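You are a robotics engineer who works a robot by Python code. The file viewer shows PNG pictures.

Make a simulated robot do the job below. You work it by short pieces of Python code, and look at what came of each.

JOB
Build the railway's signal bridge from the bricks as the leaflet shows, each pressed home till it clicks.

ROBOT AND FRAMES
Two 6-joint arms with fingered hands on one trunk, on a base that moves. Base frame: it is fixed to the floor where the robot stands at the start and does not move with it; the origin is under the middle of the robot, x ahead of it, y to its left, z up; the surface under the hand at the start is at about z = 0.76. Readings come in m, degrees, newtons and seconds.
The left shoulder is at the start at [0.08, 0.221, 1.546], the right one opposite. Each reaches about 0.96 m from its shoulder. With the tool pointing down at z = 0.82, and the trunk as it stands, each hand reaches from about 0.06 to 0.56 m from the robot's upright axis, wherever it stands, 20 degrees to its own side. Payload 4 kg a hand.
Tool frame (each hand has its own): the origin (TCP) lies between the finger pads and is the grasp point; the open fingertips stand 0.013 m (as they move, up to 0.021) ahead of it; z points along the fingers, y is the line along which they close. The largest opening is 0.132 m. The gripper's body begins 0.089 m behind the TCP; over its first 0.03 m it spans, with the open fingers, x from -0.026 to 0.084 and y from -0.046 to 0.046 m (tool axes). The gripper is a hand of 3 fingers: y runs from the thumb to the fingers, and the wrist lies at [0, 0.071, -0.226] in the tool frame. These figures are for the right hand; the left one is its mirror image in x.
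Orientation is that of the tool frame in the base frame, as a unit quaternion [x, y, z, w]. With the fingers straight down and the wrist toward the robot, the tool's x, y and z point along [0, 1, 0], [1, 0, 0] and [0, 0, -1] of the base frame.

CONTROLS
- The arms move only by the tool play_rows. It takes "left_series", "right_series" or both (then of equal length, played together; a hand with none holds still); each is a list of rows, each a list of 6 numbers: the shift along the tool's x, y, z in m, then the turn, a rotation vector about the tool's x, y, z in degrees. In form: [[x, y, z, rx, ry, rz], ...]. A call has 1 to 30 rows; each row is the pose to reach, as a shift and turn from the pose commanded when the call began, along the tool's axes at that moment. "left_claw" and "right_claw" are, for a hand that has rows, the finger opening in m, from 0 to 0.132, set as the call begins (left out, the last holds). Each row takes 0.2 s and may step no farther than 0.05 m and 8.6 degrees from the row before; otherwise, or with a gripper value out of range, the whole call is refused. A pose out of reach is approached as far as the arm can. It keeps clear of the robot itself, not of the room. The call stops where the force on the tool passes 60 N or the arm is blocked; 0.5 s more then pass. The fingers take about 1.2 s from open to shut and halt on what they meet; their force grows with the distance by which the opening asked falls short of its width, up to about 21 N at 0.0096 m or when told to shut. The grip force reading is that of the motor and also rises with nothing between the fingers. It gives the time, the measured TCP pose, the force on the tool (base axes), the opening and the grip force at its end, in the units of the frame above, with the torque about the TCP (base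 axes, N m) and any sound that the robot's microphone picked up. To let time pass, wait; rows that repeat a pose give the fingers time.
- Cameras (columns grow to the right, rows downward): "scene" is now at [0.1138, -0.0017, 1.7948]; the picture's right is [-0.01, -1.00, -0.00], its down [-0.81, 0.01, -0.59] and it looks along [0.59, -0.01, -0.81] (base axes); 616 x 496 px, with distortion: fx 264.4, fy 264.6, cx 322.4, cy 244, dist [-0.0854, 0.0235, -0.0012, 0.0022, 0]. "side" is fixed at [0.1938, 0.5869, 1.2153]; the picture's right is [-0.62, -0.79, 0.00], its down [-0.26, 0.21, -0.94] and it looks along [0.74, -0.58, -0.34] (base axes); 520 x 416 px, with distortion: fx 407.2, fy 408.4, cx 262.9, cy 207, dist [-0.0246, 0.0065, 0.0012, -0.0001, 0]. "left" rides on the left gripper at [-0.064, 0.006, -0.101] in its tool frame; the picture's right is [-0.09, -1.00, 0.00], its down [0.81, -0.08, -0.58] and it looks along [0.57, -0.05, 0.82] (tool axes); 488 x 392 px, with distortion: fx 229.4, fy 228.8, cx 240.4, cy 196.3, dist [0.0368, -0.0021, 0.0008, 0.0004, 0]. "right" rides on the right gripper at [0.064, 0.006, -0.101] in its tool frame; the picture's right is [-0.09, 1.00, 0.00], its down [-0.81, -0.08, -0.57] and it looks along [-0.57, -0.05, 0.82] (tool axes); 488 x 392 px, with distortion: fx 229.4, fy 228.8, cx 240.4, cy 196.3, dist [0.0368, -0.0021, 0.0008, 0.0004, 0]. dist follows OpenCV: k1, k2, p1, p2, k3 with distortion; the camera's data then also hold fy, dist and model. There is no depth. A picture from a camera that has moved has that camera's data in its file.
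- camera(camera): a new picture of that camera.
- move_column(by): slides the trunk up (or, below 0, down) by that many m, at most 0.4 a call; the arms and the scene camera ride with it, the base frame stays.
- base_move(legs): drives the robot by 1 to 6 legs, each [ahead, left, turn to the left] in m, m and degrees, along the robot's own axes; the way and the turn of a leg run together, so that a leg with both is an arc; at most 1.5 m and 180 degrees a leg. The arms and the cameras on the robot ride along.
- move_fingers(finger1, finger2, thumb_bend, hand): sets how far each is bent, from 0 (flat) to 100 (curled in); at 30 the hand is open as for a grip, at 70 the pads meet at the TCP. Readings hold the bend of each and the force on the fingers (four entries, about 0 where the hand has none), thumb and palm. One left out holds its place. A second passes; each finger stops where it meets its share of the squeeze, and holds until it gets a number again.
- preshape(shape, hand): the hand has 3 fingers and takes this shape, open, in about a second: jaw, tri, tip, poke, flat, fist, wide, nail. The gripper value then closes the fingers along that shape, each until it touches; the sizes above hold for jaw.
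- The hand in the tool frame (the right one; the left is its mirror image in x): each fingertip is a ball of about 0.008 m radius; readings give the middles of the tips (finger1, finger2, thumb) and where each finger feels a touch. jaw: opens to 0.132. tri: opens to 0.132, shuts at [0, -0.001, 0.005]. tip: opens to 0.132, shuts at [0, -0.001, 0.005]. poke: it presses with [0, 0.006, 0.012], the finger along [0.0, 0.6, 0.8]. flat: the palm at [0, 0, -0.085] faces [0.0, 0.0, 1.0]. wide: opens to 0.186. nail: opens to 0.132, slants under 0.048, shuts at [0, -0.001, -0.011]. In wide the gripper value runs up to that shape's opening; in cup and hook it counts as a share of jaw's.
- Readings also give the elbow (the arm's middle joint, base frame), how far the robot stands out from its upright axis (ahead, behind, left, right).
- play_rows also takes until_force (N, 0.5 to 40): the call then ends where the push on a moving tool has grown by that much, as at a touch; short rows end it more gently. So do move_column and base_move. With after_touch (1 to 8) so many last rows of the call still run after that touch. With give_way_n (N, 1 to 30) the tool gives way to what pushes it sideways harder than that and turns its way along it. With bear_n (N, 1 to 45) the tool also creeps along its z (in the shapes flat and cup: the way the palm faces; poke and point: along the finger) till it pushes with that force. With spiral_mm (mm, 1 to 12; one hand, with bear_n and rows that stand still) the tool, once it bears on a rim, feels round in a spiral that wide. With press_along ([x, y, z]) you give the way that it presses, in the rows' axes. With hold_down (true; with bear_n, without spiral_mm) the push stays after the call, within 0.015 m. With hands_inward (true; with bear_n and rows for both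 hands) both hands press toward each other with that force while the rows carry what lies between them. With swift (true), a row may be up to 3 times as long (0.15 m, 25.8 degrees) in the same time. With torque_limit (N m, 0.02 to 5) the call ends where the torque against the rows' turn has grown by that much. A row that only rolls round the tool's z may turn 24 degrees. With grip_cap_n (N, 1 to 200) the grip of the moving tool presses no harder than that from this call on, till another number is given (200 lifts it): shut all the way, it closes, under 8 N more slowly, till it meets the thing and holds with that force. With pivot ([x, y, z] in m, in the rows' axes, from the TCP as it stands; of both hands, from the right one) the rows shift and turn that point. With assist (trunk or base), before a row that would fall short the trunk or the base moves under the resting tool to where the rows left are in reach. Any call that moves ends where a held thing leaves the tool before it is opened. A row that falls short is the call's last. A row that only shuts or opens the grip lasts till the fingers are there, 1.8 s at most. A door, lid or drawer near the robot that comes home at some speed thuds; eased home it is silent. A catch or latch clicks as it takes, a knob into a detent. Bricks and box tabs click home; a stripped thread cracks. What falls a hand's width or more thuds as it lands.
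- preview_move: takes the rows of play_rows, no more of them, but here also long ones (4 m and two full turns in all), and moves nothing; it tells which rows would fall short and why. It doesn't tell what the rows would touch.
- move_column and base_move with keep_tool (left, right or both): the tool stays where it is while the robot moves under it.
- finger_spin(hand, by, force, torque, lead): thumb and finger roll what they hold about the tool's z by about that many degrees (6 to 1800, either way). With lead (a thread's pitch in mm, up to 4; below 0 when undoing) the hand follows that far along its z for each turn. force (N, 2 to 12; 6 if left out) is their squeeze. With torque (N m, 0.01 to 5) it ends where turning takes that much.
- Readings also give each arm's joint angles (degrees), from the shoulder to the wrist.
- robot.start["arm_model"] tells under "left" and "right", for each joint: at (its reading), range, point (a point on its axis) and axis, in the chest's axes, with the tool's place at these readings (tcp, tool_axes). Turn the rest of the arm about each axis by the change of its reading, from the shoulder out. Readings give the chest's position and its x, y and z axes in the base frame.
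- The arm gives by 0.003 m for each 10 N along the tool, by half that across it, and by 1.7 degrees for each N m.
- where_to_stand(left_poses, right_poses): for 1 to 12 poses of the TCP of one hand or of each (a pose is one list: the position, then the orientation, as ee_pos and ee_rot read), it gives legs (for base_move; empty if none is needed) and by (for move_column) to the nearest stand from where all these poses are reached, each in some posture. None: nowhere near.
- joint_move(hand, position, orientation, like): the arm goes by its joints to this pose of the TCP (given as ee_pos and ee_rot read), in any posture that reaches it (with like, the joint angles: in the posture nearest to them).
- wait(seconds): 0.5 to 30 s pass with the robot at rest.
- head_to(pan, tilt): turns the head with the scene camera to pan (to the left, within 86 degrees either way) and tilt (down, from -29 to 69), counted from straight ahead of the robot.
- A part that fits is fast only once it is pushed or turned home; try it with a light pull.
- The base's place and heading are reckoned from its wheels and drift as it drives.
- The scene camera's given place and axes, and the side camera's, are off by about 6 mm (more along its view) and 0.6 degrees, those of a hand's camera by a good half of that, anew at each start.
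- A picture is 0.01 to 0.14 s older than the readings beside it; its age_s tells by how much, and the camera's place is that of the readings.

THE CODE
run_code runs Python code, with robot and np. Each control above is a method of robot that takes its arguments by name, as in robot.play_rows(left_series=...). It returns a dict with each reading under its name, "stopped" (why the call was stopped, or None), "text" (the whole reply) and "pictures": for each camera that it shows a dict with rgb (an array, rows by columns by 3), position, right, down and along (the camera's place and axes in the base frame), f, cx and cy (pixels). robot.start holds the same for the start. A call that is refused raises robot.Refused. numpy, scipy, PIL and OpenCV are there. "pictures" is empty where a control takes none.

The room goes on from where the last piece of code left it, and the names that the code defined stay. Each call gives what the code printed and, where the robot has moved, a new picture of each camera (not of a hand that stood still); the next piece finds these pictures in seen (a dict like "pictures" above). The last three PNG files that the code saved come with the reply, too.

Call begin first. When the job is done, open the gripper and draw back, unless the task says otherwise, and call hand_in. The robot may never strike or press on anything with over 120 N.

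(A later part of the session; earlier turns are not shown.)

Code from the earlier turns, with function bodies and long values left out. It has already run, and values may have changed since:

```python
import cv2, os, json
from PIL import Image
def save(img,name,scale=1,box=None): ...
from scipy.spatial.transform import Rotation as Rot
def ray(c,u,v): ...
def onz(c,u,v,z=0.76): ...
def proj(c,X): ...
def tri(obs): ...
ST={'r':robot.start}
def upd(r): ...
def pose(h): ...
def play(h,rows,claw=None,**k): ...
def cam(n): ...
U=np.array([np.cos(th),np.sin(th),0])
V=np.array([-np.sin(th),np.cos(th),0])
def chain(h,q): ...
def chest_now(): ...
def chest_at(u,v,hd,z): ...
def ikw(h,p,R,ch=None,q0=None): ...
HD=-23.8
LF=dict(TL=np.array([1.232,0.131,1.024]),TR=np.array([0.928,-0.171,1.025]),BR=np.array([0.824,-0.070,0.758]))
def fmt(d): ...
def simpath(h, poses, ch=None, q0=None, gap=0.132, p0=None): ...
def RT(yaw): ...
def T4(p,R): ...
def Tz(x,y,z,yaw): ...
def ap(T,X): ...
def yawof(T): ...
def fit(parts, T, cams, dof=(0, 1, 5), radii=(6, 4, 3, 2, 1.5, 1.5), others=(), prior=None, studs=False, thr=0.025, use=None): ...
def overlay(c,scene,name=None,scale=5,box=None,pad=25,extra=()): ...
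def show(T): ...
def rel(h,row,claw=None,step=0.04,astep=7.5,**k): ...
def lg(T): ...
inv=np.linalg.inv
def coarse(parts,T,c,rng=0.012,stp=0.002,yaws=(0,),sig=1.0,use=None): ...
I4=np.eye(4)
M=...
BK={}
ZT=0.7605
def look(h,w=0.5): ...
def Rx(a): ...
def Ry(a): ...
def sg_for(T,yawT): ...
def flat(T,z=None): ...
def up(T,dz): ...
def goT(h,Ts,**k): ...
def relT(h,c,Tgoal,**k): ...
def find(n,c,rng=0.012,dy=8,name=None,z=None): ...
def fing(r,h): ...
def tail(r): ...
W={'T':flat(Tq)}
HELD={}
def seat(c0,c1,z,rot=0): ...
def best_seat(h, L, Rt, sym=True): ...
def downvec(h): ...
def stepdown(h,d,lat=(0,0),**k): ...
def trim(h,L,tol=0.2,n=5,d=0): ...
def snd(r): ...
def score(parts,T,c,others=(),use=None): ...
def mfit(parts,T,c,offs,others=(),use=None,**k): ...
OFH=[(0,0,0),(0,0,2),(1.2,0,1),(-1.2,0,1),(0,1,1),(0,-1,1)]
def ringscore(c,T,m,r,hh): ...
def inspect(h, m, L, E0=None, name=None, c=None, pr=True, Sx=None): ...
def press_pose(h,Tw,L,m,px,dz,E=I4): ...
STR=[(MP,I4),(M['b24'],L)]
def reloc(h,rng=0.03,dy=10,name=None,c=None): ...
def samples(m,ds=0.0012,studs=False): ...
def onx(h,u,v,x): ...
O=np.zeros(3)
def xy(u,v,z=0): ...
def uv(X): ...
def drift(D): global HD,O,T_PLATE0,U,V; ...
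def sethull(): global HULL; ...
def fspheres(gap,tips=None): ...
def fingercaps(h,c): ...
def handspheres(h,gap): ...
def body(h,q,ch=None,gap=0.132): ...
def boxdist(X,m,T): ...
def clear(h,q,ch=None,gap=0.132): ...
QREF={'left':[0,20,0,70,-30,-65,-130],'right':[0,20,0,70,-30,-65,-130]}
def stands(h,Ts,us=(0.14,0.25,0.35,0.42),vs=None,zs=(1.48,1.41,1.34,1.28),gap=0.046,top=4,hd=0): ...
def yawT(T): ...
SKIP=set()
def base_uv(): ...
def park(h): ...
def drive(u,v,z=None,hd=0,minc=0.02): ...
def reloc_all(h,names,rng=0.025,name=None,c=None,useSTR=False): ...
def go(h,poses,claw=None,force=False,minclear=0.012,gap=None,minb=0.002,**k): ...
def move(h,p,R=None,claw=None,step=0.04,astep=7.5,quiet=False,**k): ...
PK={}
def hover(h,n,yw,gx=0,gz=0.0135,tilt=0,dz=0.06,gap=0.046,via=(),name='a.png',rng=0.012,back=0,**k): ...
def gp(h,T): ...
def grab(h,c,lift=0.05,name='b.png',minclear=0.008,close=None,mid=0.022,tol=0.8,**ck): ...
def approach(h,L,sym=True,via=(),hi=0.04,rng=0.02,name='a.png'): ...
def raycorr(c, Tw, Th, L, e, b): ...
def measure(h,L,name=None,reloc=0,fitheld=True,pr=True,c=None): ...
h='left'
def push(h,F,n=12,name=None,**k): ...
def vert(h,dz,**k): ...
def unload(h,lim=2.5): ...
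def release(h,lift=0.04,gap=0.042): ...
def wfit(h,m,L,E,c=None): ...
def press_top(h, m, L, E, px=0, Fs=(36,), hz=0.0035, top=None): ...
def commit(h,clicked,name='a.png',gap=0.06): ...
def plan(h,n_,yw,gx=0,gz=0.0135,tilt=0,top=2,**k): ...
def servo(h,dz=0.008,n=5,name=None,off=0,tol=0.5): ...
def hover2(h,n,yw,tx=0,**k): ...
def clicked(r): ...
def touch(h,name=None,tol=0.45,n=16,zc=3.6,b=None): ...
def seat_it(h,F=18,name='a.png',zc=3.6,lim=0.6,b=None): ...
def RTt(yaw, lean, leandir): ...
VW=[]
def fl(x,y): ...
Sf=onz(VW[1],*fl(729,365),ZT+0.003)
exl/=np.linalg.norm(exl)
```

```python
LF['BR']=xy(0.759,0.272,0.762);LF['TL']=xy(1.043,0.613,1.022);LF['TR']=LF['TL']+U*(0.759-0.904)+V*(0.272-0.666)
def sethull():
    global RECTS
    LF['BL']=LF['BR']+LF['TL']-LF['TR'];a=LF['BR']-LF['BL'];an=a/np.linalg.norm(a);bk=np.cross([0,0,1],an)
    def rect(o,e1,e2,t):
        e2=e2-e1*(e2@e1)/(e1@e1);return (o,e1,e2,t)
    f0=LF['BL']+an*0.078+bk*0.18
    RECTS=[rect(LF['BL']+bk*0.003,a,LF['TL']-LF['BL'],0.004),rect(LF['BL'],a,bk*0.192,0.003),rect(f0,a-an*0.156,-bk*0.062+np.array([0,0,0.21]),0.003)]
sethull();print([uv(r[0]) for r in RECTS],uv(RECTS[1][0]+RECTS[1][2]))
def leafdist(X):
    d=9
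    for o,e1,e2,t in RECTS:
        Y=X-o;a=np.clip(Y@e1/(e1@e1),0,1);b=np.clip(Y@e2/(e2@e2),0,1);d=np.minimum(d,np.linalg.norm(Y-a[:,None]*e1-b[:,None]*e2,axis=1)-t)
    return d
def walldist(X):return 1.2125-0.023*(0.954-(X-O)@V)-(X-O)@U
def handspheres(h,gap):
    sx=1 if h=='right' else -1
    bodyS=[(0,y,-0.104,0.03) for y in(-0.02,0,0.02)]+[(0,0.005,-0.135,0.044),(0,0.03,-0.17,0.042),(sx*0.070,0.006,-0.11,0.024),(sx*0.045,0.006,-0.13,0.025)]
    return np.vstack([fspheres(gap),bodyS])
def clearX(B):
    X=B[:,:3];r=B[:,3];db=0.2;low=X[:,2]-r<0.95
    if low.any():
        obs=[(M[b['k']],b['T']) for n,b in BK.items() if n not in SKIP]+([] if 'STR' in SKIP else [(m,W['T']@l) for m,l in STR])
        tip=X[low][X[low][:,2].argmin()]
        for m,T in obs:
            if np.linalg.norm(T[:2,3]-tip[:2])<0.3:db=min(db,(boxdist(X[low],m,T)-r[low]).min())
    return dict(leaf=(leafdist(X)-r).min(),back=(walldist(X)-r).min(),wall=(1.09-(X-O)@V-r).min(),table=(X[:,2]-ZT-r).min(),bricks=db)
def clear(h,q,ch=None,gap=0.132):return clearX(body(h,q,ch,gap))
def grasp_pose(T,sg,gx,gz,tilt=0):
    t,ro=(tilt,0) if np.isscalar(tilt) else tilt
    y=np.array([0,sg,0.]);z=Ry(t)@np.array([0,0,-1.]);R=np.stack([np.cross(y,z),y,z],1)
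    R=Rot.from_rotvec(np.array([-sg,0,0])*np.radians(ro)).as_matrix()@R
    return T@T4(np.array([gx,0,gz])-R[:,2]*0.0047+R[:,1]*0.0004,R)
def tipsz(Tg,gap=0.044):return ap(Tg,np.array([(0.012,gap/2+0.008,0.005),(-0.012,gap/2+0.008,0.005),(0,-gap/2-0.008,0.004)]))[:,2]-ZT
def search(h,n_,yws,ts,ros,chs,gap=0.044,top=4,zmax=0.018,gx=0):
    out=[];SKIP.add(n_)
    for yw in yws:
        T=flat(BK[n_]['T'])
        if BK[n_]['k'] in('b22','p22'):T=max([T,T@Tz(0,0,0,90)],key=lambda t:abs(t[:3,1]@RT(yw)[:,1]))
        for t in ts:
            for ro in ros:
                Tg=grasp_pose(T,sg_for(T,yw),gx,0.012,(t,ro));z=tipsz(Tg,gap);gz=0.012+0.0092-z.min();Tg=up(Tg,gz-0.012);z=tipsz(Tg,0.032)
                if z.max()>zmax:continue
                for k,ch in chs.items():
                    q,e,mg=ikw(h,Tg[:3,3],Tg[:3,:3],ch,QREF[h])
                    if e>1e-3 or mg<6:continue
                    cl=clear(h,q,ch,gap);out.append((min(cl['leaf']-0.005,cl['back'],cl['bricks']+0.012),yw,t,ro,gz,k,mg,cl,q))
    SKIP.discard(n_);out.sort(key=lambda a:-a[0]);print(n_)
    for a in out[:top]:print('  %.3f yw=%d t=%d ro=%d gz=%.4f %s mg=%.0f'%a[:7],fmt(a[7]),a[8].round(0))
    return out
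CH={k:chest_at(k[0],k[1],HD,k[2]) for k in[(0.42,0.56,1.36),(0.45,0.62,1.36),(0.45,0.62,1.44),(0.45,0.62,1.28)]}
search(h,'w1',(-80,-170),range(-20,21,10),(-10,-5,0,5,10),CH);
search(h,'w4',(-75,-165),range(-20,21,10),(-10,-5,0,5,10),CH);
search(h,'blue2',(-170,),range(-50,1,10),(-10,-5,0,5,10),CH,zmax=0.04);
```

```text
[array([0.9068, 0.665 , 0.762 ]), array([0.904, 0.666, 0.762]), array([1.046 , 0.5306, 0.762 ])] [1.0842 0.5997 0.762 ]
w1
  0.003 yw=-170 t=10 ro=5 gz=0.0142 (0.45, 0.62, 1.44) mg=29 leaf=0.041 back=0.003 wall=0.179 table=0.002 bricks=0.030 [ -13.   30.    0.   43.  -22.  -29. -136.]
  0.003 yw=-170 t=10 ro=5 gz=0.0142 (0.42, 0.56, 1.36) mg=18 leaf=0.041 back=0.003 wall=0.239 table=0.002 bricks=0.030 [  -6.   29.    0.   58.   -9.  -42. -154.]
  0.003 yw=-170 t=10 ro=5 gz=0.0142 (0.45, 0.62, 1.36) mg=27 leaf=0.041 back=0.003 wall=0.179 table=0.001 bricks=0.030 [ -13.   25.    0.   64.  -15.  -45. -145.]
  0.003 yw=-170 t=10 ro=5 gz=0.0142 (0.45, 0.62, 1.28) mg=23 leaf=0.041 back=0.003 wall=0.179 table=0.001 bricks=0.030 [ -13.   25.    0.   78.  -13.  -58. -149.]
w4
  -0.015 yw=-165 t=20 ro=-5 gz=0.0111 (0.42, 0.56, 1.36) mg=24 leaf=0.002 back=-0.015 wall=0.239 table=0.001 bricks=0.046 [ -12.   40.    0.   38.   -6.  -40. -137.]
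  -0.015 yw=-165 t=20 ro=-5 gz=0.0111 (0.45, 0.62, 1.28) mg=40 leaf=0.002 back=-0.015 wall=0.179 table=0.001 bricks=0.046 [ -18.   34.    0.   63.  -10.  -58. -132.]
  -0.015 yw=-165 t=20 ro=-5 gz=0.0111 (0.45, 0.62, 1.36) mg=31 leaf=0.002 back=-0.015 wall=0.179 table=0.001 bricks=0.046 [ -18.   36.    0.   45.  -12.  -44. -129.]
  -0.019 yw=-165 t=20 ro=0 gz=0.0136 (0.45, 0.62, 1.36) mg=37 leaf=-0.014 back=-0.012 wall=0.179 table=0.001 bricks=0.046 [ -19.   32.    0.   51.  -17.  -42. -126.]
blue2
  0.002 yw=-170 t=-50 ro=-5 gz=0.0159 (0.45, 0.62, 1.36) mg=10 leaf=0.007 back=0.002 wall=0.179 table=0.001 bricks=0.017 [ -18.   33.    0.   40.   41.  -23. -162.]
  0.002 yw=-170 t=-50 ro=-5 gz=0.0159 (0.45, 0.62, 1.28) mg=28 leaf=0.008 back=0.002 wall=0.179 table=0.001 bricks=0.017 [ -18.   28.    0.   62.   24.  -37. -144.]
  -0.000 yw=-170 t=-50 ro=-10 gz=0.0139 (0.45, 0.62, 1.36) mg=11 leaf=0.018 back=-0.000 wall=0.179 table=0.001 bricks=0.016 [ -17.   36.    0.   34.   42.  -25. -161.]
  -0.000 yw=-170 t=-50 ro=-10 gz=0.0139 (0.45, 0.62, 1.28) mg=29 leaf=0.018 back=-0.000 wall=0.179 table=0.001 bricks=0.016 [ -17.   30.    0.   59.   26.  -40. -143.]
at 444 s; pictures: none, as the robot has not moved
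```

```python
c=seen['side'];(bu,bv),ba=base_uv();x_,y_,_=ST['r']['robot x, y, heading']
# the column cap's top corners in the side picture, at the cap height found earlier
for zc in (1.13,1.14,1.15):
    print(zc,[ (Rot.from_euler('z',-ba,degrees=True).apply(onz(c,*px,zc)-[x_,y_,0])).round(3) for px in[(68,143),(82,141),(383,128)]])
def CHs(lst):return {k:chest_at(k[0],k[1],HD+k[3],k[2]) for k in lst}
CH=CHs([(0.38,v,z,-60) for v in(0.35,0.5,0.62) for z in(1.44,1.50)])
search(h,'w1',(-80,),range(0,16,5),(-8,-4,0,4),CH,top=3);
search(h,'w4',(-75,),range(0,16,5),(-8,-4,0,4),CH,top=3);
BK['blue2x']=dict(k='b22',T=BK['blue2']['T']@Tz(0,0,0,180));SKIP.add('blue2')
search(h,'blue2x',(-80,),range(-15,16,5),(-8,-4,0,4),CH,top=3);BK.pop('blue2x');SKIP.clear()
search(h,'greyL',(-110,),range(-15,1,5),(-4,0,4),CH,top=3);
```

```text
1.13 [array([0.012, 0.153, 1.13 ]), array([0.021, 0.14 , 1.13 ]), array([ 0.028, -0.245,  1.13 ])]
1.14 [array([-0.045,  0.14 ,  1.14 ]), array([-0.037,  0.129,  1.14 ]), array([-0.032, -0.211,  1.14 ])]
1.15 [array([-0.103,  0.128,  1.15 ]), array([-0.096,  0.118,  1.15 ]), array([-0.091, -0.177,  1.15 ])]
w1
  0.013 yw=-80 t=5 ro=-8 gz=0.0126 (0.38, 0.62, 1.5, -60) mg=10 leaf=0.018 back=0.013 wall=0.319 table=0.001 bricks=0.015 [ 60.  36.   0.  24. -35. -67. -59.]
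  -0.000 yw=-80 t=10 ro=-8 gz=0.0126 (0.38, 0.62, 1.5, -60) mg=22 leaf=0.005 back=0.032 wall=0.320 table=0.001 bricks=0.016 [ 59.  28.   0.  36. -36. -69. -58.]
  -0.001 yw=-80 t=5 ro=-8 gz=0.0126 (0.38, 0.62, 1.44, -60) mg=32 leaf=0.004 back=0.012 wall=0.319 table=0.001 bricks=0.015 [ 60.  26.   0.  52. -33. -83. -70.]
w4
  0.008 yw=-75 t=10 ro=-8 gz=0.0126 (0.38, 0.5, 1.5, -60) mg=6 leaf=0.013 back=0.010 wall=0.423 table=0.001 bricks=0.023 [ 61.  37.   0.  20. -37. -65. -49.]
  -0.005 yw=-75 t=15 ro=-4 gz=0.0106 (0.38, 0.5, 1.5, -60) mg=11 leaf=0.000 back=0.014 wall=0.428 table=0.001 bricks=0.019 [ 59.  34.   0.  25. -43. -67. -43.]
  -0.007 yw=-75 t=10 ro=4 gz=0.0137 (0.38, 0.62, 1.44, -60) mg=11 leaf=0.003 back=-0.007 wall=0.358 table=0.002 bricks=0.017 [ 44.  40.   0.  25. -40. -88. -41.]
blue2x
  0.015 yw=-80 t=5 ro=-8 gz=0.0126 (0.38, 0.35, 1.5, -60) mg=11 leaf=0.026 back=0.015 wall=0.509 table=0.001 bricks=0.026 [ 69.  35.   0.  25. -37. -62. -68.]
  0.015 yw=-80 t=5 ro=-8 gz=0.0126 (0.38, 0.5, 1.5, -60) mg=12 leaf=0.020 back=0.015 wall=0.478 table=0.001 bricks=0.026 [ 52.  34.   0.  26. -34. -70. -56.]
  0.013 yw=-80 t=10 ro=4 gz=0.0137 (0.38, 0.35, 1.5, -60) mg=14 leaf=0.018 back=0.026 wall=0.520 table=0.002 bricks=0.034 [ 63.  32.   0.  28. -51. -66. -56.]
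greyL
  0.016 yw=-110 t=-15 ro=-4 gz=0.0106 (0.38, 0.62, 1.5, -60) mg=27 leaf=0.071 back=0.023 wall=0.251 table=0.001 bricks=0.004 [ 69.  24.   0.  41. -38. -41. -91.]
  0.016 yw=-110 t=-15 ro=-4 gz=0.0106 (0.38, 0.5, 1.44, -60) mg=24 leaf=0.051 back=0.023 wall=0.251 table=0.001 bricks=0.004 [  83.   25.    0.   51.  -25.  -44. -115.]
  0.016 yw=-110 t=-15 ro=-4 gz=0.0106 (0.38, 0.62, 1.44, -60) mg=38 leaf=0.066 back=0.023 wall=0.251 table=0.001 bricks=0.004 [  69.   19.    0.   61.  -31.  -53. -102.]
at 444 s; pictures: none, as the robot has not moved
```

```python
def drawbody(c,hs_,name,box,scale):
    im=cv2.resize(c['rgb'][box[1]:box[3],box[0]:box[2]],None,fx=scale,fy=scale,interpolation=cv2.INTER_CUBIC).copy()
    for hh in hs_:
        B=body(hh,ST['r'][hh+'_joint angles'],None,ST['r'][hh+'_finger_gap'])[8:];cp,cR=chest_now();off=pose(hh)[0]-(cR@chain(hh,ST['r'][hh+'_joint angles'])[0]+cp);print(hh,'model offset',off)
        mask=np.zeros(im.shape[:2],np.uint8)
        for b in B:
            X=b[:3]+off;d=X-c['position'];e1=np.cross(d,[0,0,1.]);e1/=np.linalg.norm(e1);e2=np.cross(d,e1);e2/=np.linalg.norm(e2);t=np.linspace(0,6.283,30)
            u=(proj(c,X+b[3]*(np.outer(np.cos(t),e1)+np.outer(np.sin(t),e2)))-box[:2]+.5)*scale;cv2.fillPoly(mask,[u.astype(np.int32)],255)
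        cs_,_=cv2.findContours(mask,cv2.RETR_LIST,cv2.CHAIN_APPROX_NONE);cv2.drawContours(im,cs_,-1,(255,0,255),1)
    Image.fromarray(im).save(name)
drawbody(cam('side'),['right'],'a.png',(360,40,510,250),5)
drawbody(cam('scene'),['left'],'b.png',(130,190,300,400),5)
```

```text
right model offset [ 0.0044 -0.0036 -0.0001]
left model offset [ 0.0037 -0.0025 -0.0018]
at 444 s; pictures: a.png, b.png
```

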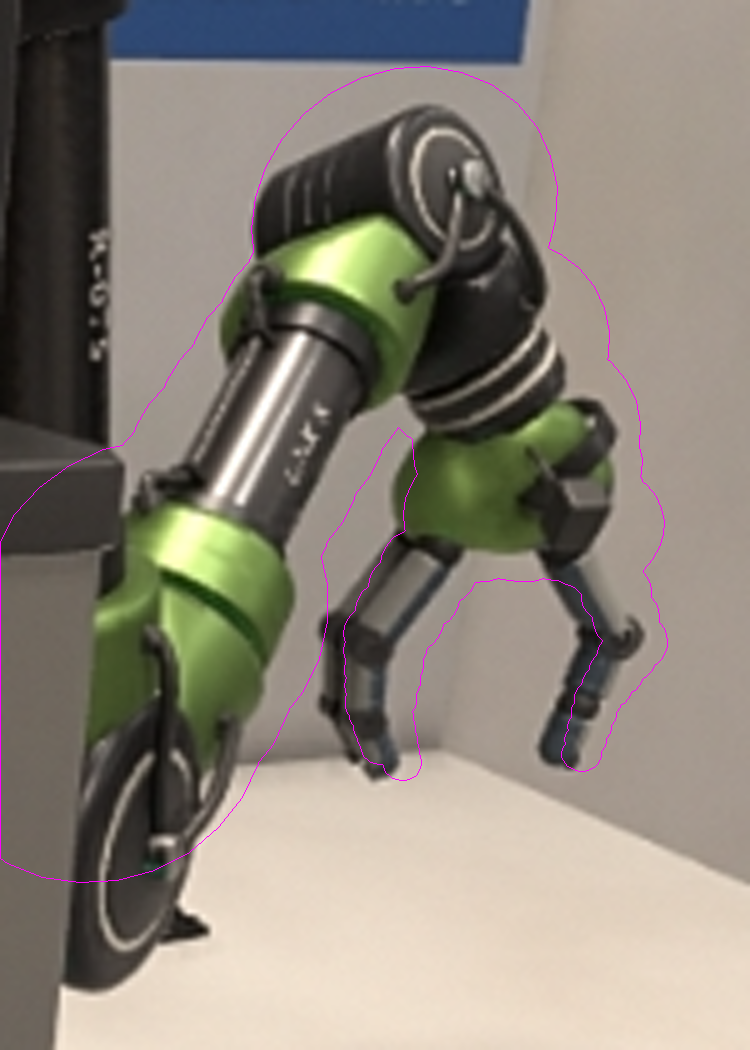

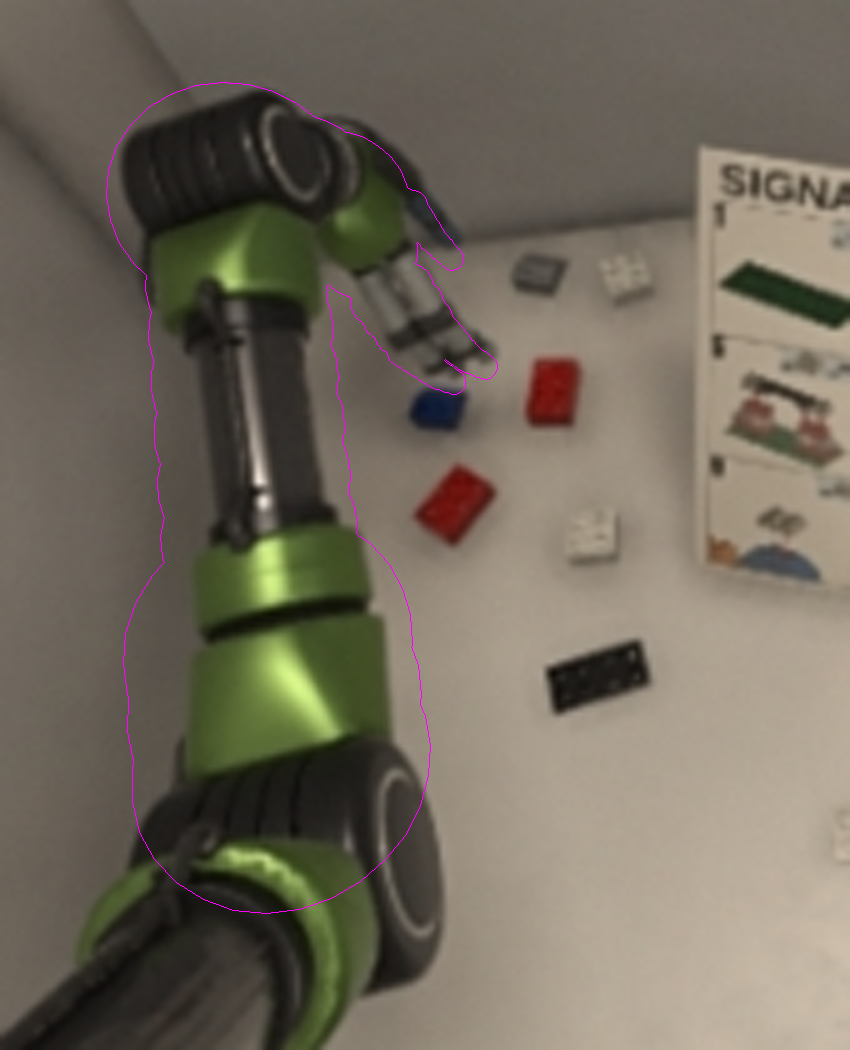

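```python
def body(h,q,ch=None,gap=0.132):
    cp,cR=ch or chest_now();t,R,pts,axs=chain(h,q)
    t=cR@t+cp;R=cR@R;pts=pts@cR.T+cp;axs=axs@cR.T
    out=[]
    for s in np.linspace(0,1,6):out.append(np.r_[pts[1]+(pts[3]-pts[1])*s,0.072])
    f=pts[4]-pts[5];f/=np.linalg.norm(f)
    for s,r in[(0.03,0.04),(0.05,0.04)]+[(x,0.033) for x in np.arange(0.07,0.175,0.015)]+[(x,0.043) for x in(0.19,0.21,0.23,0.26,0.29)]:out.append(np.r_[pts[5]+f*s,r])
    for s in(-0.024,0,0.024):out.append(np.r_[pts[5]+axs[5]*s,0.036])
    out.append(np.r_[(pts[5]+pts[6])/2,0.038]);out.append(np.r_[pts[6],0.038])
    Hs=handspheres(h,gap);return np.vstack([out,np.c_[Hs[:,:3]@R.T+t,Hs[:,3]]])
def handspheres(h,gap):
    sx=1 if h=='right' else -1
    bodyS=[(0,y,-0.108,0.031) for y in(-0.02,0,0.02)]+[(0,0.0,-0.13,0.036),(0,0.025,-0.165,0.038),(sx*0.070,0.006,-0.11,0.024),(sx*0.045,0.0,-0.13,0.025)]
    return np.vstack([fspheres(gap),bodyS])
CH=CHs([(0.43,v,z,-45) for v in(0.35,0.47,0.6) for z in(1.46,1.52)])
search(h,'w1',(-80,-170),range(-5,16,5),(-8,-4,0,4),CH,top=4);
search(h,'w4',(-75,),range(0,16,3),(-8,-4,0,4),CH,top=4);
BK['blue2x']=dict(k='b22',T=BK['blue2']['T']@Tz(0,0,0,180));SKIP.add('blue2')
search(h,'blue2x',(-80,),range(0,11,5),(-4,0,4),CH,top=4);BK.pop('blue2x');SKIP.clear()
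search(h,'greyL',(-110,),range(-12,1,4),(-4,0),CH,top=4);
```

```text
w1
  0.020 yw=-80 t=5 ro=-8 gz=0.0126 (0.43, 0.6, 1.52, -45) mg=18 leaf=0.025 back=0.027 wall=0.317 table=0.001 bricks=0.015 [ 40.  29.   0.  32. -34. -71. -56.]
  0.012 yw=-80 t=5 ro=-8 gz=0.0126 (0.43, 0.6, 1.46, -45) mg=31 leaf=0.017 back=0.030 wall=0.317 table=0.001 bricks=0.015 [ 40.  21.   0.  56. -32. -84. -65.]
  0.012 yw=-80 t=5 ro=-4 gz=0.0106 (0.43, 0.6, 1.52, -45) mg=9 leaf=0.017 back=0.021 wall=0.317 table=0.001 bricks=0.016 [ 39.  33.   0.  23. -38. -70. -51.]
  0.011 yw=-80 t=0 ro=-8 gz=0.0126 (0.43, 0.6, 1.46, -45) mg=29 leaf=0.024 back=0.011 wall=0.317 table=0.001 bricks=0.013 [ 41.  25.   0.  50. -31. -86. -68.]
w4
  0.005 yw=-75 t=15 ro=0 gz=0.0126 (0.43, 0.35, 1.52, -45) mg=10 leaf=0.010 back=0.014 wall=0.431 table=0.002 bricks=0.018 [ 53.  31.   0.  24. -50. -62. -46.]
  0.004 yw=-75 t=9 ro=-8 gz=0.0126 (0.43, 0.47, 1.52, -45) mg=15 leaf=0.009 back=0.013 wall=0.423 table=0.001 bricks=0.023 [ 43.  30.   0.  29. -35. -69. -49.]
  0.001 yw=-75 t=12 ro=-4 gz=0.0106 (0.43, 0.47, 1.52, -45) mg=12 leaf=0.006 back=0.013 wall=0.427 table=0.001 bricks=0.020 [ 41.  31.   0.  26. -40. -69. -43.]
  -0.000 yw=-75 t=15 ro=0 gz=0.0126 (0.43, 0.47, 1.52, -45) mg=11 leaf=0.005 back=0.014 wall=0.431 table=0.002 bricks=0.018 [ 39.  31.   0.  25. -45. -71. -38.]
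blue2x
  0.020 yw=-80 t=5 ro=0 gz=0.0105 (0.43, 0.35, 1.52, -45) mg=13 leaf=0.025 back=0.022 wall=0.516 table=0.002 bricks=0.031 [ 44.  30.   0.  27. -44. -69. -56.]
  0.013 yw=-80 t=5 ro=-4 gz=0.0106 (0.43, 0.35, 1.52, -45) mg=18 leaf=0.018 back=0.027 wall=0.512 table=0.001 bricks=0.028 [ 45.  28.   0.  32. -40. -68. -61.]
  0.008 yw=-80 t=10 ro=0 gz=0.0116 (0.43, 0.47, 1.52, -45) mg=12 leaf=0.013 back=0.035 wall=0.447 table=0.002 bricks=0.033 [ 29.  31.   0.  26. -42. -74. -42.]
  0.004 yw=-80 t=10 ro=4 gz=0.0137 (0.43, 0.35, 1.52, -45) mg=20 leaf=0.009 back=0.035 wall=0.520 table=0.002 bricks=0.034 [ 41.  26.   0.  34. -49. -71. -52.]
greyL
  0.016 yw=-110 t=-12 ro=-4 gz=0.0106 (0.43, 0.47, 1.52, -45) mg=16 leaf=0.064 back=0.021 wall=0.252 table=0.001 bricks=0.004 [ 65.  29.   0.  30. -39. -32. -98.]
  0.016 yw=-110 t=-12 ro=-4 gz=0.0106 (0.43, 0.6, 1.52, -45) mg=30 leaf=0.074 back=0.021 wall=0.252 table=0.001 bricks=0.004 [ 50.  21.   0.  44. -41. -45. -87.]
  0.015 yw=-110 t=-12 ro=-4 gz=0.0106 (0.43, 0.6, 1.46, -45) mg=49 leaf=0.071 back=0.021 wall=0.252 table=0.001 bricks=0.003 [ 50.  15.   0.  63. -34. -56. -97.]
  0.015 yw=-110 t=-12 ro=-4 gz=0.0106 (0.43, 0.47, 1.46, -45) mg=42 leaf=0.054 back=0.021 wall=0.252 table=0.001 bricks=0.003 [  65.   20.    0.   56.  -28.  -47. -112.]
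at 444 s; pictures: none, as the robot has not moved
```

```python
def leanR(yaw,pitch,roll):
    # pitch>0: the hand leans to the camera side of the left hand; roll>0: to the thumb side
    return RT(yaw)@Ry(pitch)@Rx(-roll)
def freepose(ctr,yaw,pitch,roll,gap,zlow=0.0095):
    R=leanR(yaw,pitch,roll);T=T4(np.array([ctr[0],ctr[1],ZT+0.012])-R[:,2]*0.0047,R);return up(T,zlow-tipsz(T,gap).min())
print(uv(pose(h)[0]),[ (uv(ap(freepose(xy(1,0.5),-90,p_,r_,0.05),np.array([[0,0,-0.2]]))[0])-[1,0.5,0]).round(3) for p_,r_ in((10,0),(0,10))])
def opt(n_,yaws,pitches,rolls,CH,gap=0.05,top=3):
    out=[];SKIP.add(n_);ctr=BK[n_]['T'][:3,3]
    for k,ch in CH.items():
      for yw in yaws:
        for p_ in pitches:
            for r_ in rolls:
                Tg=freepose(ctr,yw,p_,r_,gap)
                if tipsz(Tg,0.032).max()>0.017:continue
                q,e,mg=ikw(h,Tg[:3,3],Tg[:3,:3],ch,QREF[h])
                if e>1e-3 or mg<9:continue
                cl=clear(h,q,ch,gap);out.append((min(cl['leaf']-0.003,cl['back'],cl['bricks']+0.015),yw,p_,r_,k,mg,cl,q))
    SKIP.discard(n_);out.sort(key=lambda a:-a[0]);print(n_)
    for a in out[:top]:print('  %.3f yw=%d pitch=%d roll=%d %s mg=%.0f'%a[:6],fmt(a[6]),a[7].round(0))
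CH=CHs([(0.43,v,z,-45) for v in(0.3,0.4,0.5,0.6) for z in(1.50,1.53)])
opt('w1',(-80,-90,-98),(0,3,6,9),(-4,0,4,7),CH)
opt('w4',(-80,-88,-95),(0,3,6,9),(-4,0,4,7),CH,0.054)
opt('blue2',(-80,-88,-95),(0,3,6),(-4,0,4),CH)
```

```text
[1.0795 0.7995 0.8718] [array([-0.036, -0.   ,  0.974]), array([-0.   ,  0.036,  0.977])]
w1
  0.023 yw=-90 pitch=3 roll=7 (0.43, 0.6, 1.53, -45) mg=10 leaf=0.026 back=0.026 wall=0.315 table=0.001 bricks=0.010 [ 40.  32.   0.  24. -38. -62. -64.]
  0.020 yw=-98 pitch=0 roll=7 (0.43, 0.6, 1.5, -45) mg=26 leaf=0.023 back=0.022 wall=0.316 table=0.001 bricks=0.008 [ 40.  26.   0.  40. -36. -69. -79.]
  0.019 yw=-98 pitch=3 roll=7 (0.43, 0.6, 1.53, -45) mg=15 leaf=0.022 back=0.029 wall=0.316 table=0.001 bricks=0.008 [ 41.  29.   0.  29. -39. -60. -72.]
w4
  0.014 yw=-95 pitch=3 roll=-4 (0.43, 0.3, 1.5, -45) mg=10 leaf=0.017 back=0.016 wall=0.424 table=0.002 bricks=0.018 [ 58.  34.   0.  24. -54. -54. -75.]
  0.013 yw=-80 pitch=9 roll=-4 (0.43, 0.3, 1.5, -45) mg=10 leaf=0.016 back=0.016 wall=0.427 table=0.002 bricks=0.014 [ 58.  34.   0.  24. -53. -60. -60.]
  0.012 yw=-88 pitch=6 roll=-4 (0.43, 0.3, 1.5, -45) mg=11 leaf=0.015 back=0.020 wall=0.425 table=0.002 bricks=0.016 [ 58.  33.   0.  25. -53. -57. -69.]
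blue2
  0.025 yw=-80 pitch=6 roll=4 (0.43, 0.3, 1.53, -45) mg=11 leaf=0.028 back=0.032 wall=0.511 table=0.001 bricks=0.027 [ 51.  31.   0.  25. -43. -61. -61.]
  0.024 yw=-95 pitch=3 roll=-4 (0.43, 0.3, 1.53, -45) mg=10 leaf=0.027 back=0.032 wall=0.516 table=0.002 bricks=0.028 [ 48.  30.   0.  24. -54. -58. -66.]
  0.023 yw=-95 pitch=3 roll=0 (0.43, 0.3, 1.53, -45) mg=11 leaf=0.026 back=0.032 wall=0.512 table=0.002 bricks=0.024 [ 50.  30.   0.  25. -49. -56. -70.]
at 444 s; pictures: none, as the robot has not moved
```

```python
def drive_keep(h,u,v,z,hd):
    (u0,v0),a=base_uv();z0=ST['r']['chest position'][2];p,R=pose(h);q=np.array(ST['r'][h+'_joint angles']);o='right' if h=='left' else 'left';mm=99;cl=None
    path=[(u0,v0,a,z0+(z-z0)*s) for s in np.linspace(0,1,4)]+[(u0,v0,a+(HD+hd-a)*s,z) for s in np.linspace(0,1,8)]+[(u0+(u-u0)*s,v0+(v-v0)*s,HD+hd,z) for s in np.linspace(0,1,8)]
    for s in path:
        ch=chest_at(*s);q,e,mg=ikw(h,p,R,ch,q);mm=min(mm,mg if e<1e-3 else -1)
        for c_ in(clear(h,q,ch,0.06),clear(o,ST['r'][o+'_joint angles'],ch,0.07)):cl=c_ if cl is None else {k:min(cl[k],c_[k]) for k in cl}
    print('keep check',round(mm),fmt(cl))
    if mm<4 or min(cl.values())<0.02:raise RuntimeError('refused')
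    if abs(z-z0)>0.008:
        r=upd(robot.move_column(by=float(z-z0),keep_tool=h))
        if snd(r):print(snd(r))
    x,y,a=ST['r']['robot x, y, heading'];d=xy(u,v)[:2]-[x,y];legs=[]
    if abs(HD+hd-a)>1.5:legs.append([0,0,float(HD+hd-a)]);a=HD+hd
    b=np.radians(a);loc=np.array([[np.cos(b),np.sin(b)],[-np.sin(b),np.cos(b)]])@d
    if np.linalg.norm(loc)>0.006:legs.append([float(loc[0]),float(loc[1]),0])
    if legs:r=upd(robot.base_move(legs=legs,keep_tool=h));print(snd(r))
    print('stand',base_uv()[0],round(base_uv()[1]-HD,1),ST['r']['chest position'][2],'tool',uv(pose(h)[0]),ST['r'][h+'_joint angles'])
go(h,[(xy(0.92,0.83,0.92),RT(-130)),(xy(0.88,0.82,0.92),RT(-100))],claw=0.05)
drive_keep(h,0.34,0.58,1.52,0)
drive_keep(h,0.43,0.60,1.52,-45)
c=reloc_all(h,'w1 greyL blue1 red2 red3 w2 w4'.split(),name='a.png')
```

```text
keep check 3 leaf=0.149 back=0.291 wall=0.203 table=0.147 bricks=0.128
Traceback (most recent call last):
  File "code69", line 20, in <module>
    drive_keep(h,0.34,0.58,1.52,0)
    ~~~~~~~~~~^^^^^^^^^^^^^^^^^^^^
  File "code69", line 9, in drive_keep
    if mm<4 or min(cl.values())<0.02:raise RuntimeError('refused')
                                     ^^^^^^^^^^^^^^^^^^^^^^^^^^^^^
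RuntimeError: refused
at 447 s; pictures: scene, left, side
```

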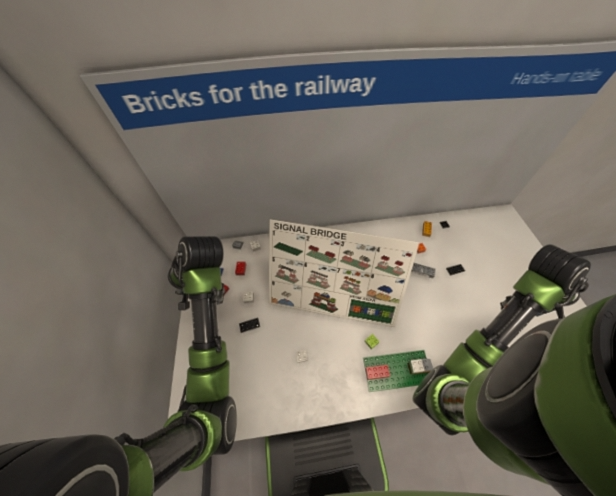

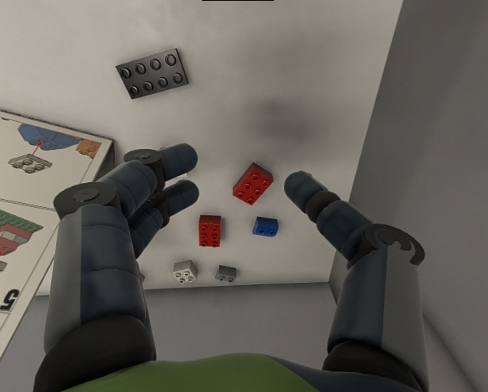

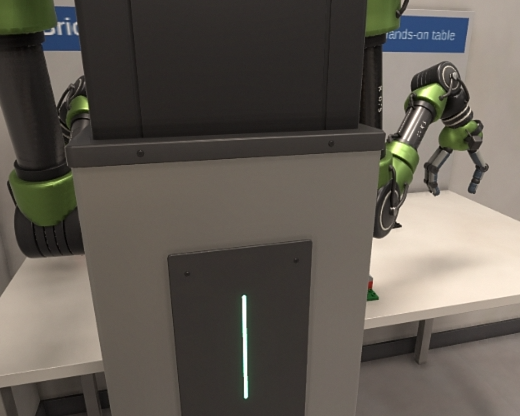

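```python
go(h,[(xy(0.90,0.82,0.92),RT(-125))])
drive_keep(h,0.36,0.58,1.52,0)
drive_keep(h,0.43,0.60,1.52,-45)
go(h,[(xy(0.98,0.80,0.90),RT(-115))],claw=0.07)
c=reloc_all(h,'w1 greyL blue1 red2 red3 w2 w4'.split(),name='a.png')
```

```text
keep check 17 leaf=0.152 back=0.265 wall=0.210 table=0.148 bricks=0.128
[]
stand [0.3599 0.5817] -0.6 1.518 tool [0.8987 0.8186 0.921 ] [-4.6, 4.8, 0.0, 91.3, -34.7, -75.8, -117.7]
keep check 29 leaf=0.151 back=0.266 wall=0.211 table=0.148 bricks=0.128
[]
stand [0.4335 0.6007] -46.8 1.5181 tool [0.9013 0.8144 0.9202] [64.1, -24.8, 0.0, 118.5, -25.2, -61.8, -138.0]
map shift [-2.6 -6.   0.   0.   0.  -0.7] 0.73 1165
at 464 s; pictures: scene, right, left, side, a.png
```

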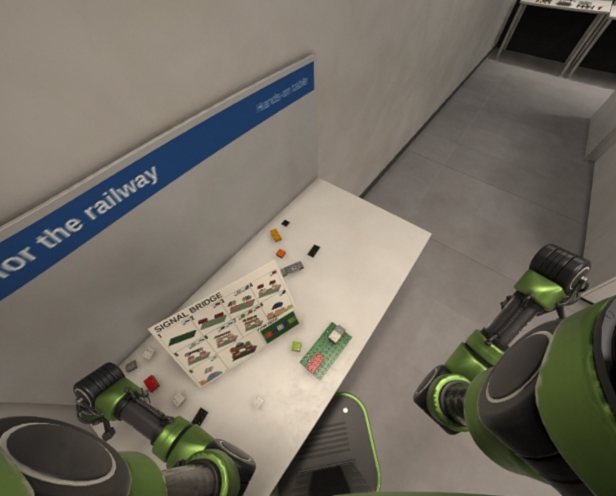

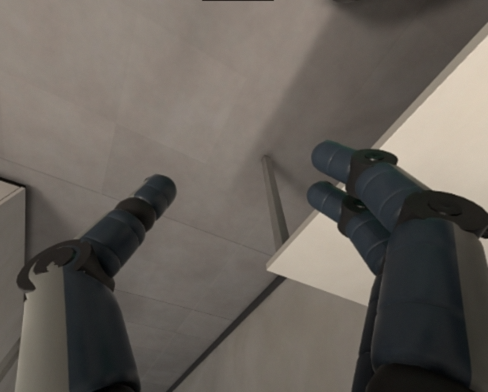

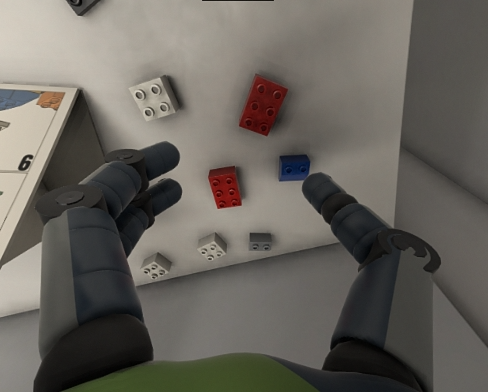

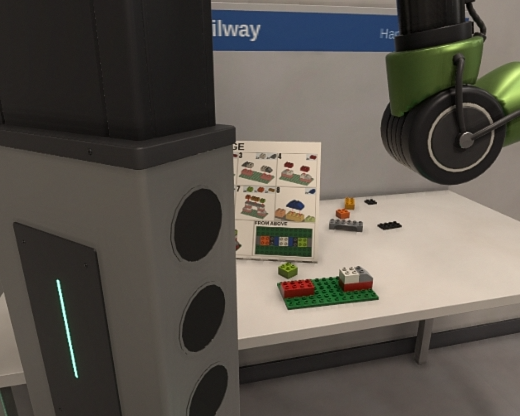

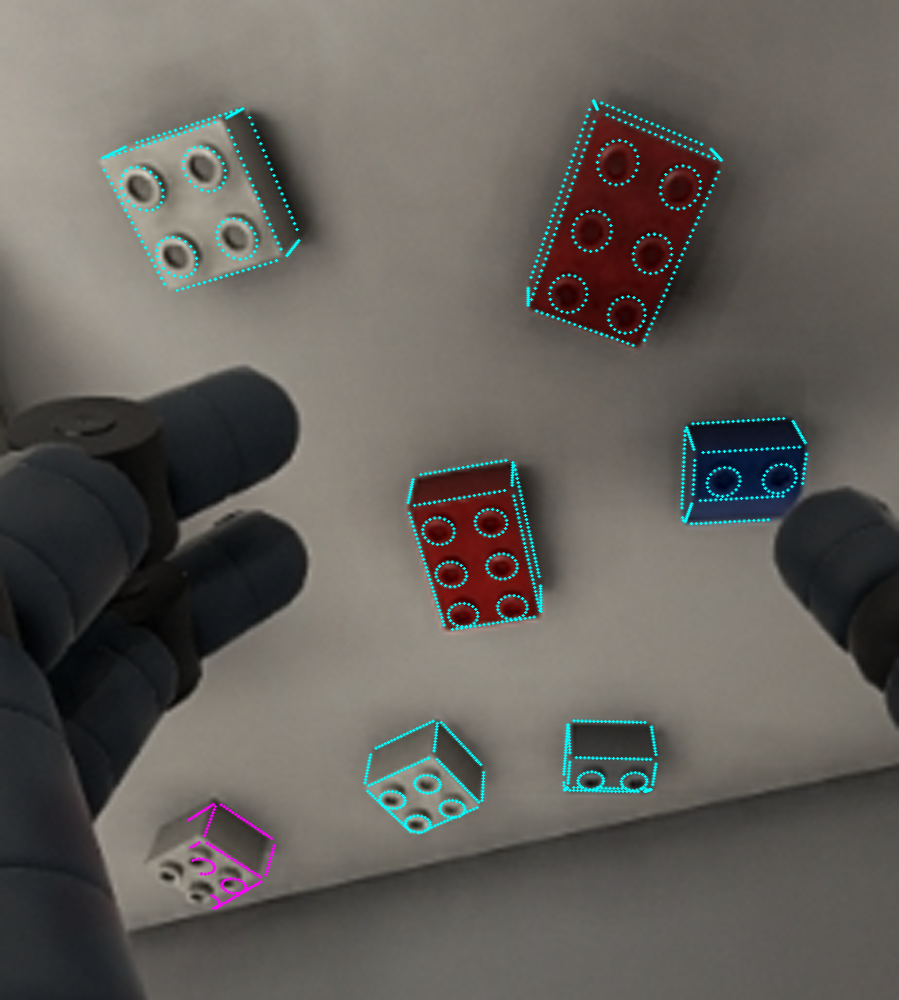

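```python
def free_hover(n_,yaw,pitch,roll,gap,via=(),dz=0.035,name='a.png',mc=0.012,zlow=0.0095,off=(0,0)):
    PK[h]=dict(n=n_,a=(yaw,pitch,roll),gap=gap,zlow=zlow,off=off,mc=mc)
    Tg=fp(BK[n_]['T']);goT(h,list(via)+[up(Tg,dz)],claw=gap,minclear=mc,step=0.012,astep=3)
    c=look(h);T,inf=find(n_,c,0.008,8,name)
    if inf['inl']<0.5:raise RuntimeError('poor fit')
    BK[n_]['T']=T;SKIP.add(n_);Tg=fp(T);ok,mm,cl,q,w=simpath(h,[(Tg[:3,3],Tg[:3,:3])],gap=gap);SKIP.discard(n_);print('descent',ok,round(mm),fmt(cl),ST['r'][h+'_mean force'],ST['r']['chest position'][2]);return c
def fp(T):
    p=PK[h];return freepose(ap(T,np.array([[*p['off'],0]]))[0],*p['a'],p['gap'],p['zlow'])
def free_grab(c,cap=200,lift=0.03,name='b.png',back=0.0):
    p=PK[h];n_=p['n'];m=M[BK[n_]['k']];T=BK[n_]['T']
    SKIP.add(n_);Tg=fp(T);ok,mm,cl,q,w=simpath(h,[(Tg[:3,3],Tg[:3,:3])],gap=p['gap']);SKIP.discard(n_)
    if not ok or min(cl['leaf'],cl['back'])<p['mc'] or cl['bricks']<0.001:print(fmt(cl));raise RuntimeError('refused')
    for dz in(0.018,0.004,0):
        r=relT(h,c,up(fp(T),dz),step=0.004);c=look(h);F=ST['r'][h+'_mean force']
        if np.abs(F).max()>2.5 or snd(r):print(F,snd(r));raise RuntimeError('contact')
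        T,inf=find(n_,c,0.003,2)
        if inf['inl']<0.45:overlay(c,[(m,T)],name,7,pad=35);raise RuntimeError('poor fit')
        BK[n_]['T']=T
    print('at grasp',lg(inv(c['tool'])@fp(T)).round(1))
    r=play(h,[[0]*6]*8,0.0,grip_cap_n=cap);print(fing(r,h),snd(r))
    c=look(h);Tc,s=coarse([(m,I4)],T,c,0.004,0.001,np.arange(-24,25,3));Th,inf=fit([(m,I4)],Tc,[c],dof=range(6),radii=(3,2,1.5,1.2),prior=[3,3,0.7,3,3,5]);TH=inv(c['tool'])@Th
    print('closed',show(Th),inf['inl'])
    if lift:
        rel(h,np.r_[pose(h)[1].T@(np.array([0,0,lift])-U*back),0,0,0],step=0.005)
        c=look(h);Th,inf=mfit([(m,I4)],c['tool']@TH,c,OFH+[(0,0,-2)],dof=range(6),radii=(4,3,2,1.5,1.2),prior=[3,3,1,3,3,3]);print('lifted',show(Th),inf['inl'],ST['r'][h+'_finger_gap'])
    overlay(c,[(m,Th)],name,7,pad=35)
    if inf['inl']<0.45 or ST['r'][h+'_finger_gap']<0.02:raise RuntimeError('not held well')
    HELD[h]=dict(n=n_,m=m,TH=inv(c['tool'])@Th,k=BK[n_]['k']);BK.pop(n_)
def set_down(u,v,toolyaw,via=(),hi=0.035,name='a.png',gap=0.046,mc=0.012):
    H=HELD[h];Tb=T4(*pose(h))@H['TH'];yaw=yawof(Tb)+((toolyaw-yawT(T4(*pose(h)))+180)%360-180);T=Tz(*xy(u,v,ZT),yaw);goal=T@inv(H['TH'])
    goT(h,list(via)+[up(goal,hi)],step=0.02,astep=5,minclear=mc);goT(h,[up(goal,0.006)],step=0.008,minclear=mc)
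    upd(robot.wait(seconds=0.5));v_=pose(h)[1].T@[0,0,-1.]
    r=play(h,[np.r_[v_*0.001*(i+1),0,0,0] for i in range(10)],until_force=2.5);print('down',snd(r)[-1:][:1],uv(ap(T4(*pose(h))@H['TH'],np.zeros((1,3)))[0]))
    if not r['stopped']:raise RuntimeError('no touch')
    T=flat(T4(*pose(h))@H['TH']);r=play(h,[[0]*6]*5,gap,grip_cap_n=200);r=vert(h,0.045,step=0.008)
    BK[H['n']]=dict(k=H['k'],T=T);c=look(h);T,inf=find(H['n'],c,0.005,6,name);BK[H['n']]['T']=T
c=free_hover('w1',-88,3,6,0.046,via=[up(freepose(xy(1.10,0.76),-95,3,6,0.046),0.06)])
```

```text
w1 uvz=[1.1463 0.7002 0.7605] tilt=[0. 0.] yawT=101.80 0.68 167 moved 1.6 mm
descent True 21 leaf=0.018 back=0.026 wall=0.318 table=0.001 bricks=0.012 [-0.11, -0.2, -0.23] 1.5169
at 470 s; pictures: scene, left, side, a.png
```

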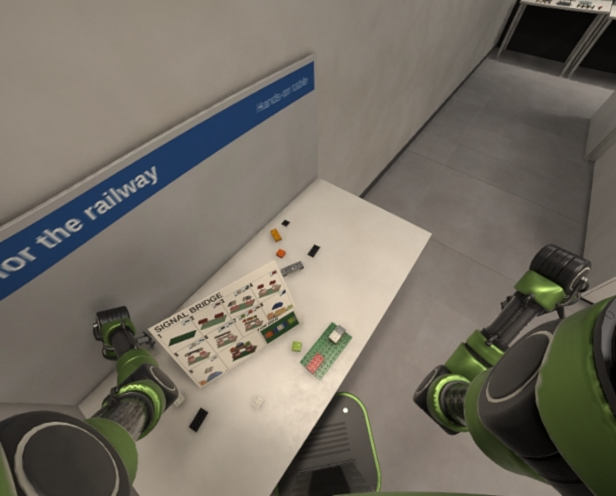

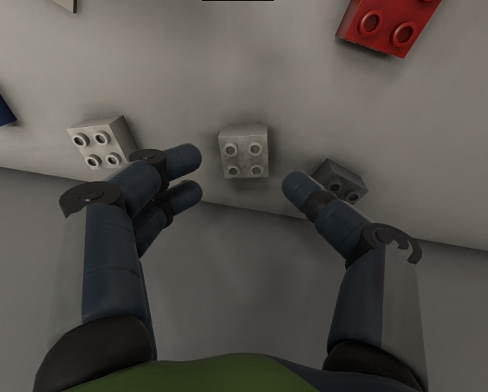

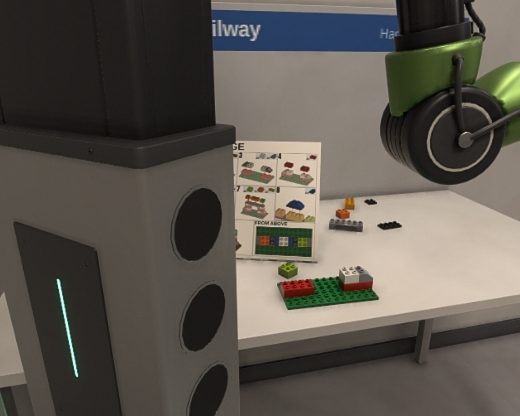

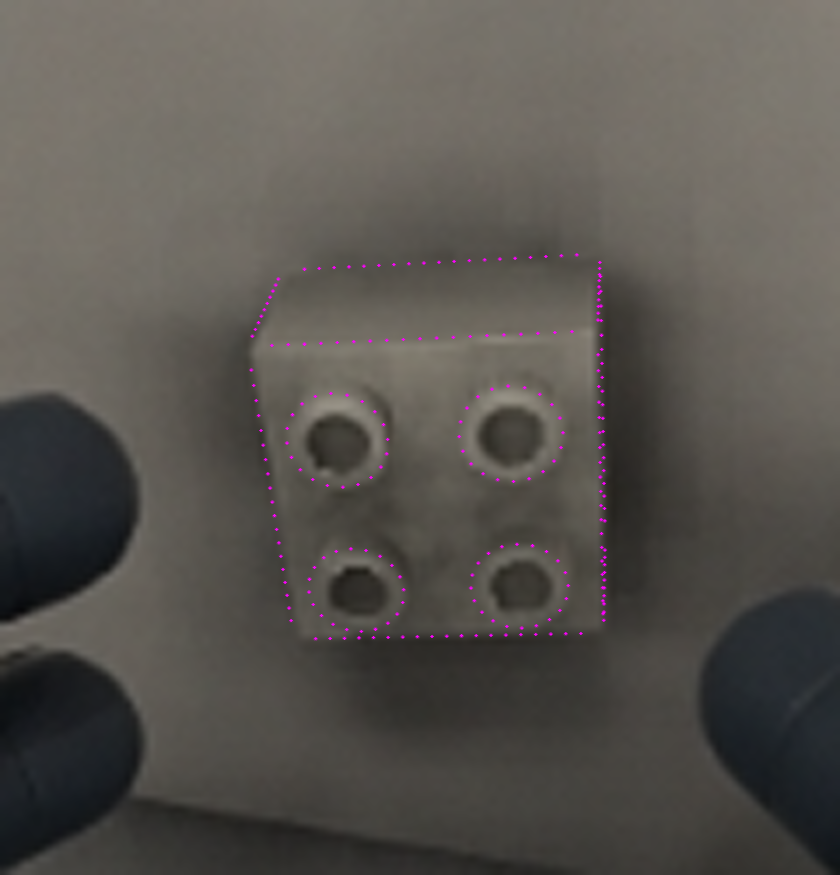

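```python
free_grab(c,cap=14,lift=0.035)
```

```text
w1 uvz=[1.1466 0.7011 0.7605] tilt=[0. 0.] yawT=101.86 0.84 167 moved 0.9 mm
w1 uvz=[1.1476 0.701  0.7605] tilt=[0. 0.] yawT=102.34 0.87 165 moved 1.1 mm
[0.76, 0.07, 3.58] []
Traceback (most recent call last):
  File "code72", line 2, in <module>
    free_grab(c,cap=14,lift=0.035)
    ~~~~~~~~~^^^^^^^^^^^^^^^^^^^^^
  File "code71", line 16, in free_grab
    if np.abs(F).max()>2.5 or snd(r):print(F,snd(r));raise RuntimeError('contact')
                                                     ^^^^^^^^^^^^^^^^^^^^^^^^^^^^^
RuntimeError: contact
at 474 s; pictures: scene, left, side
```

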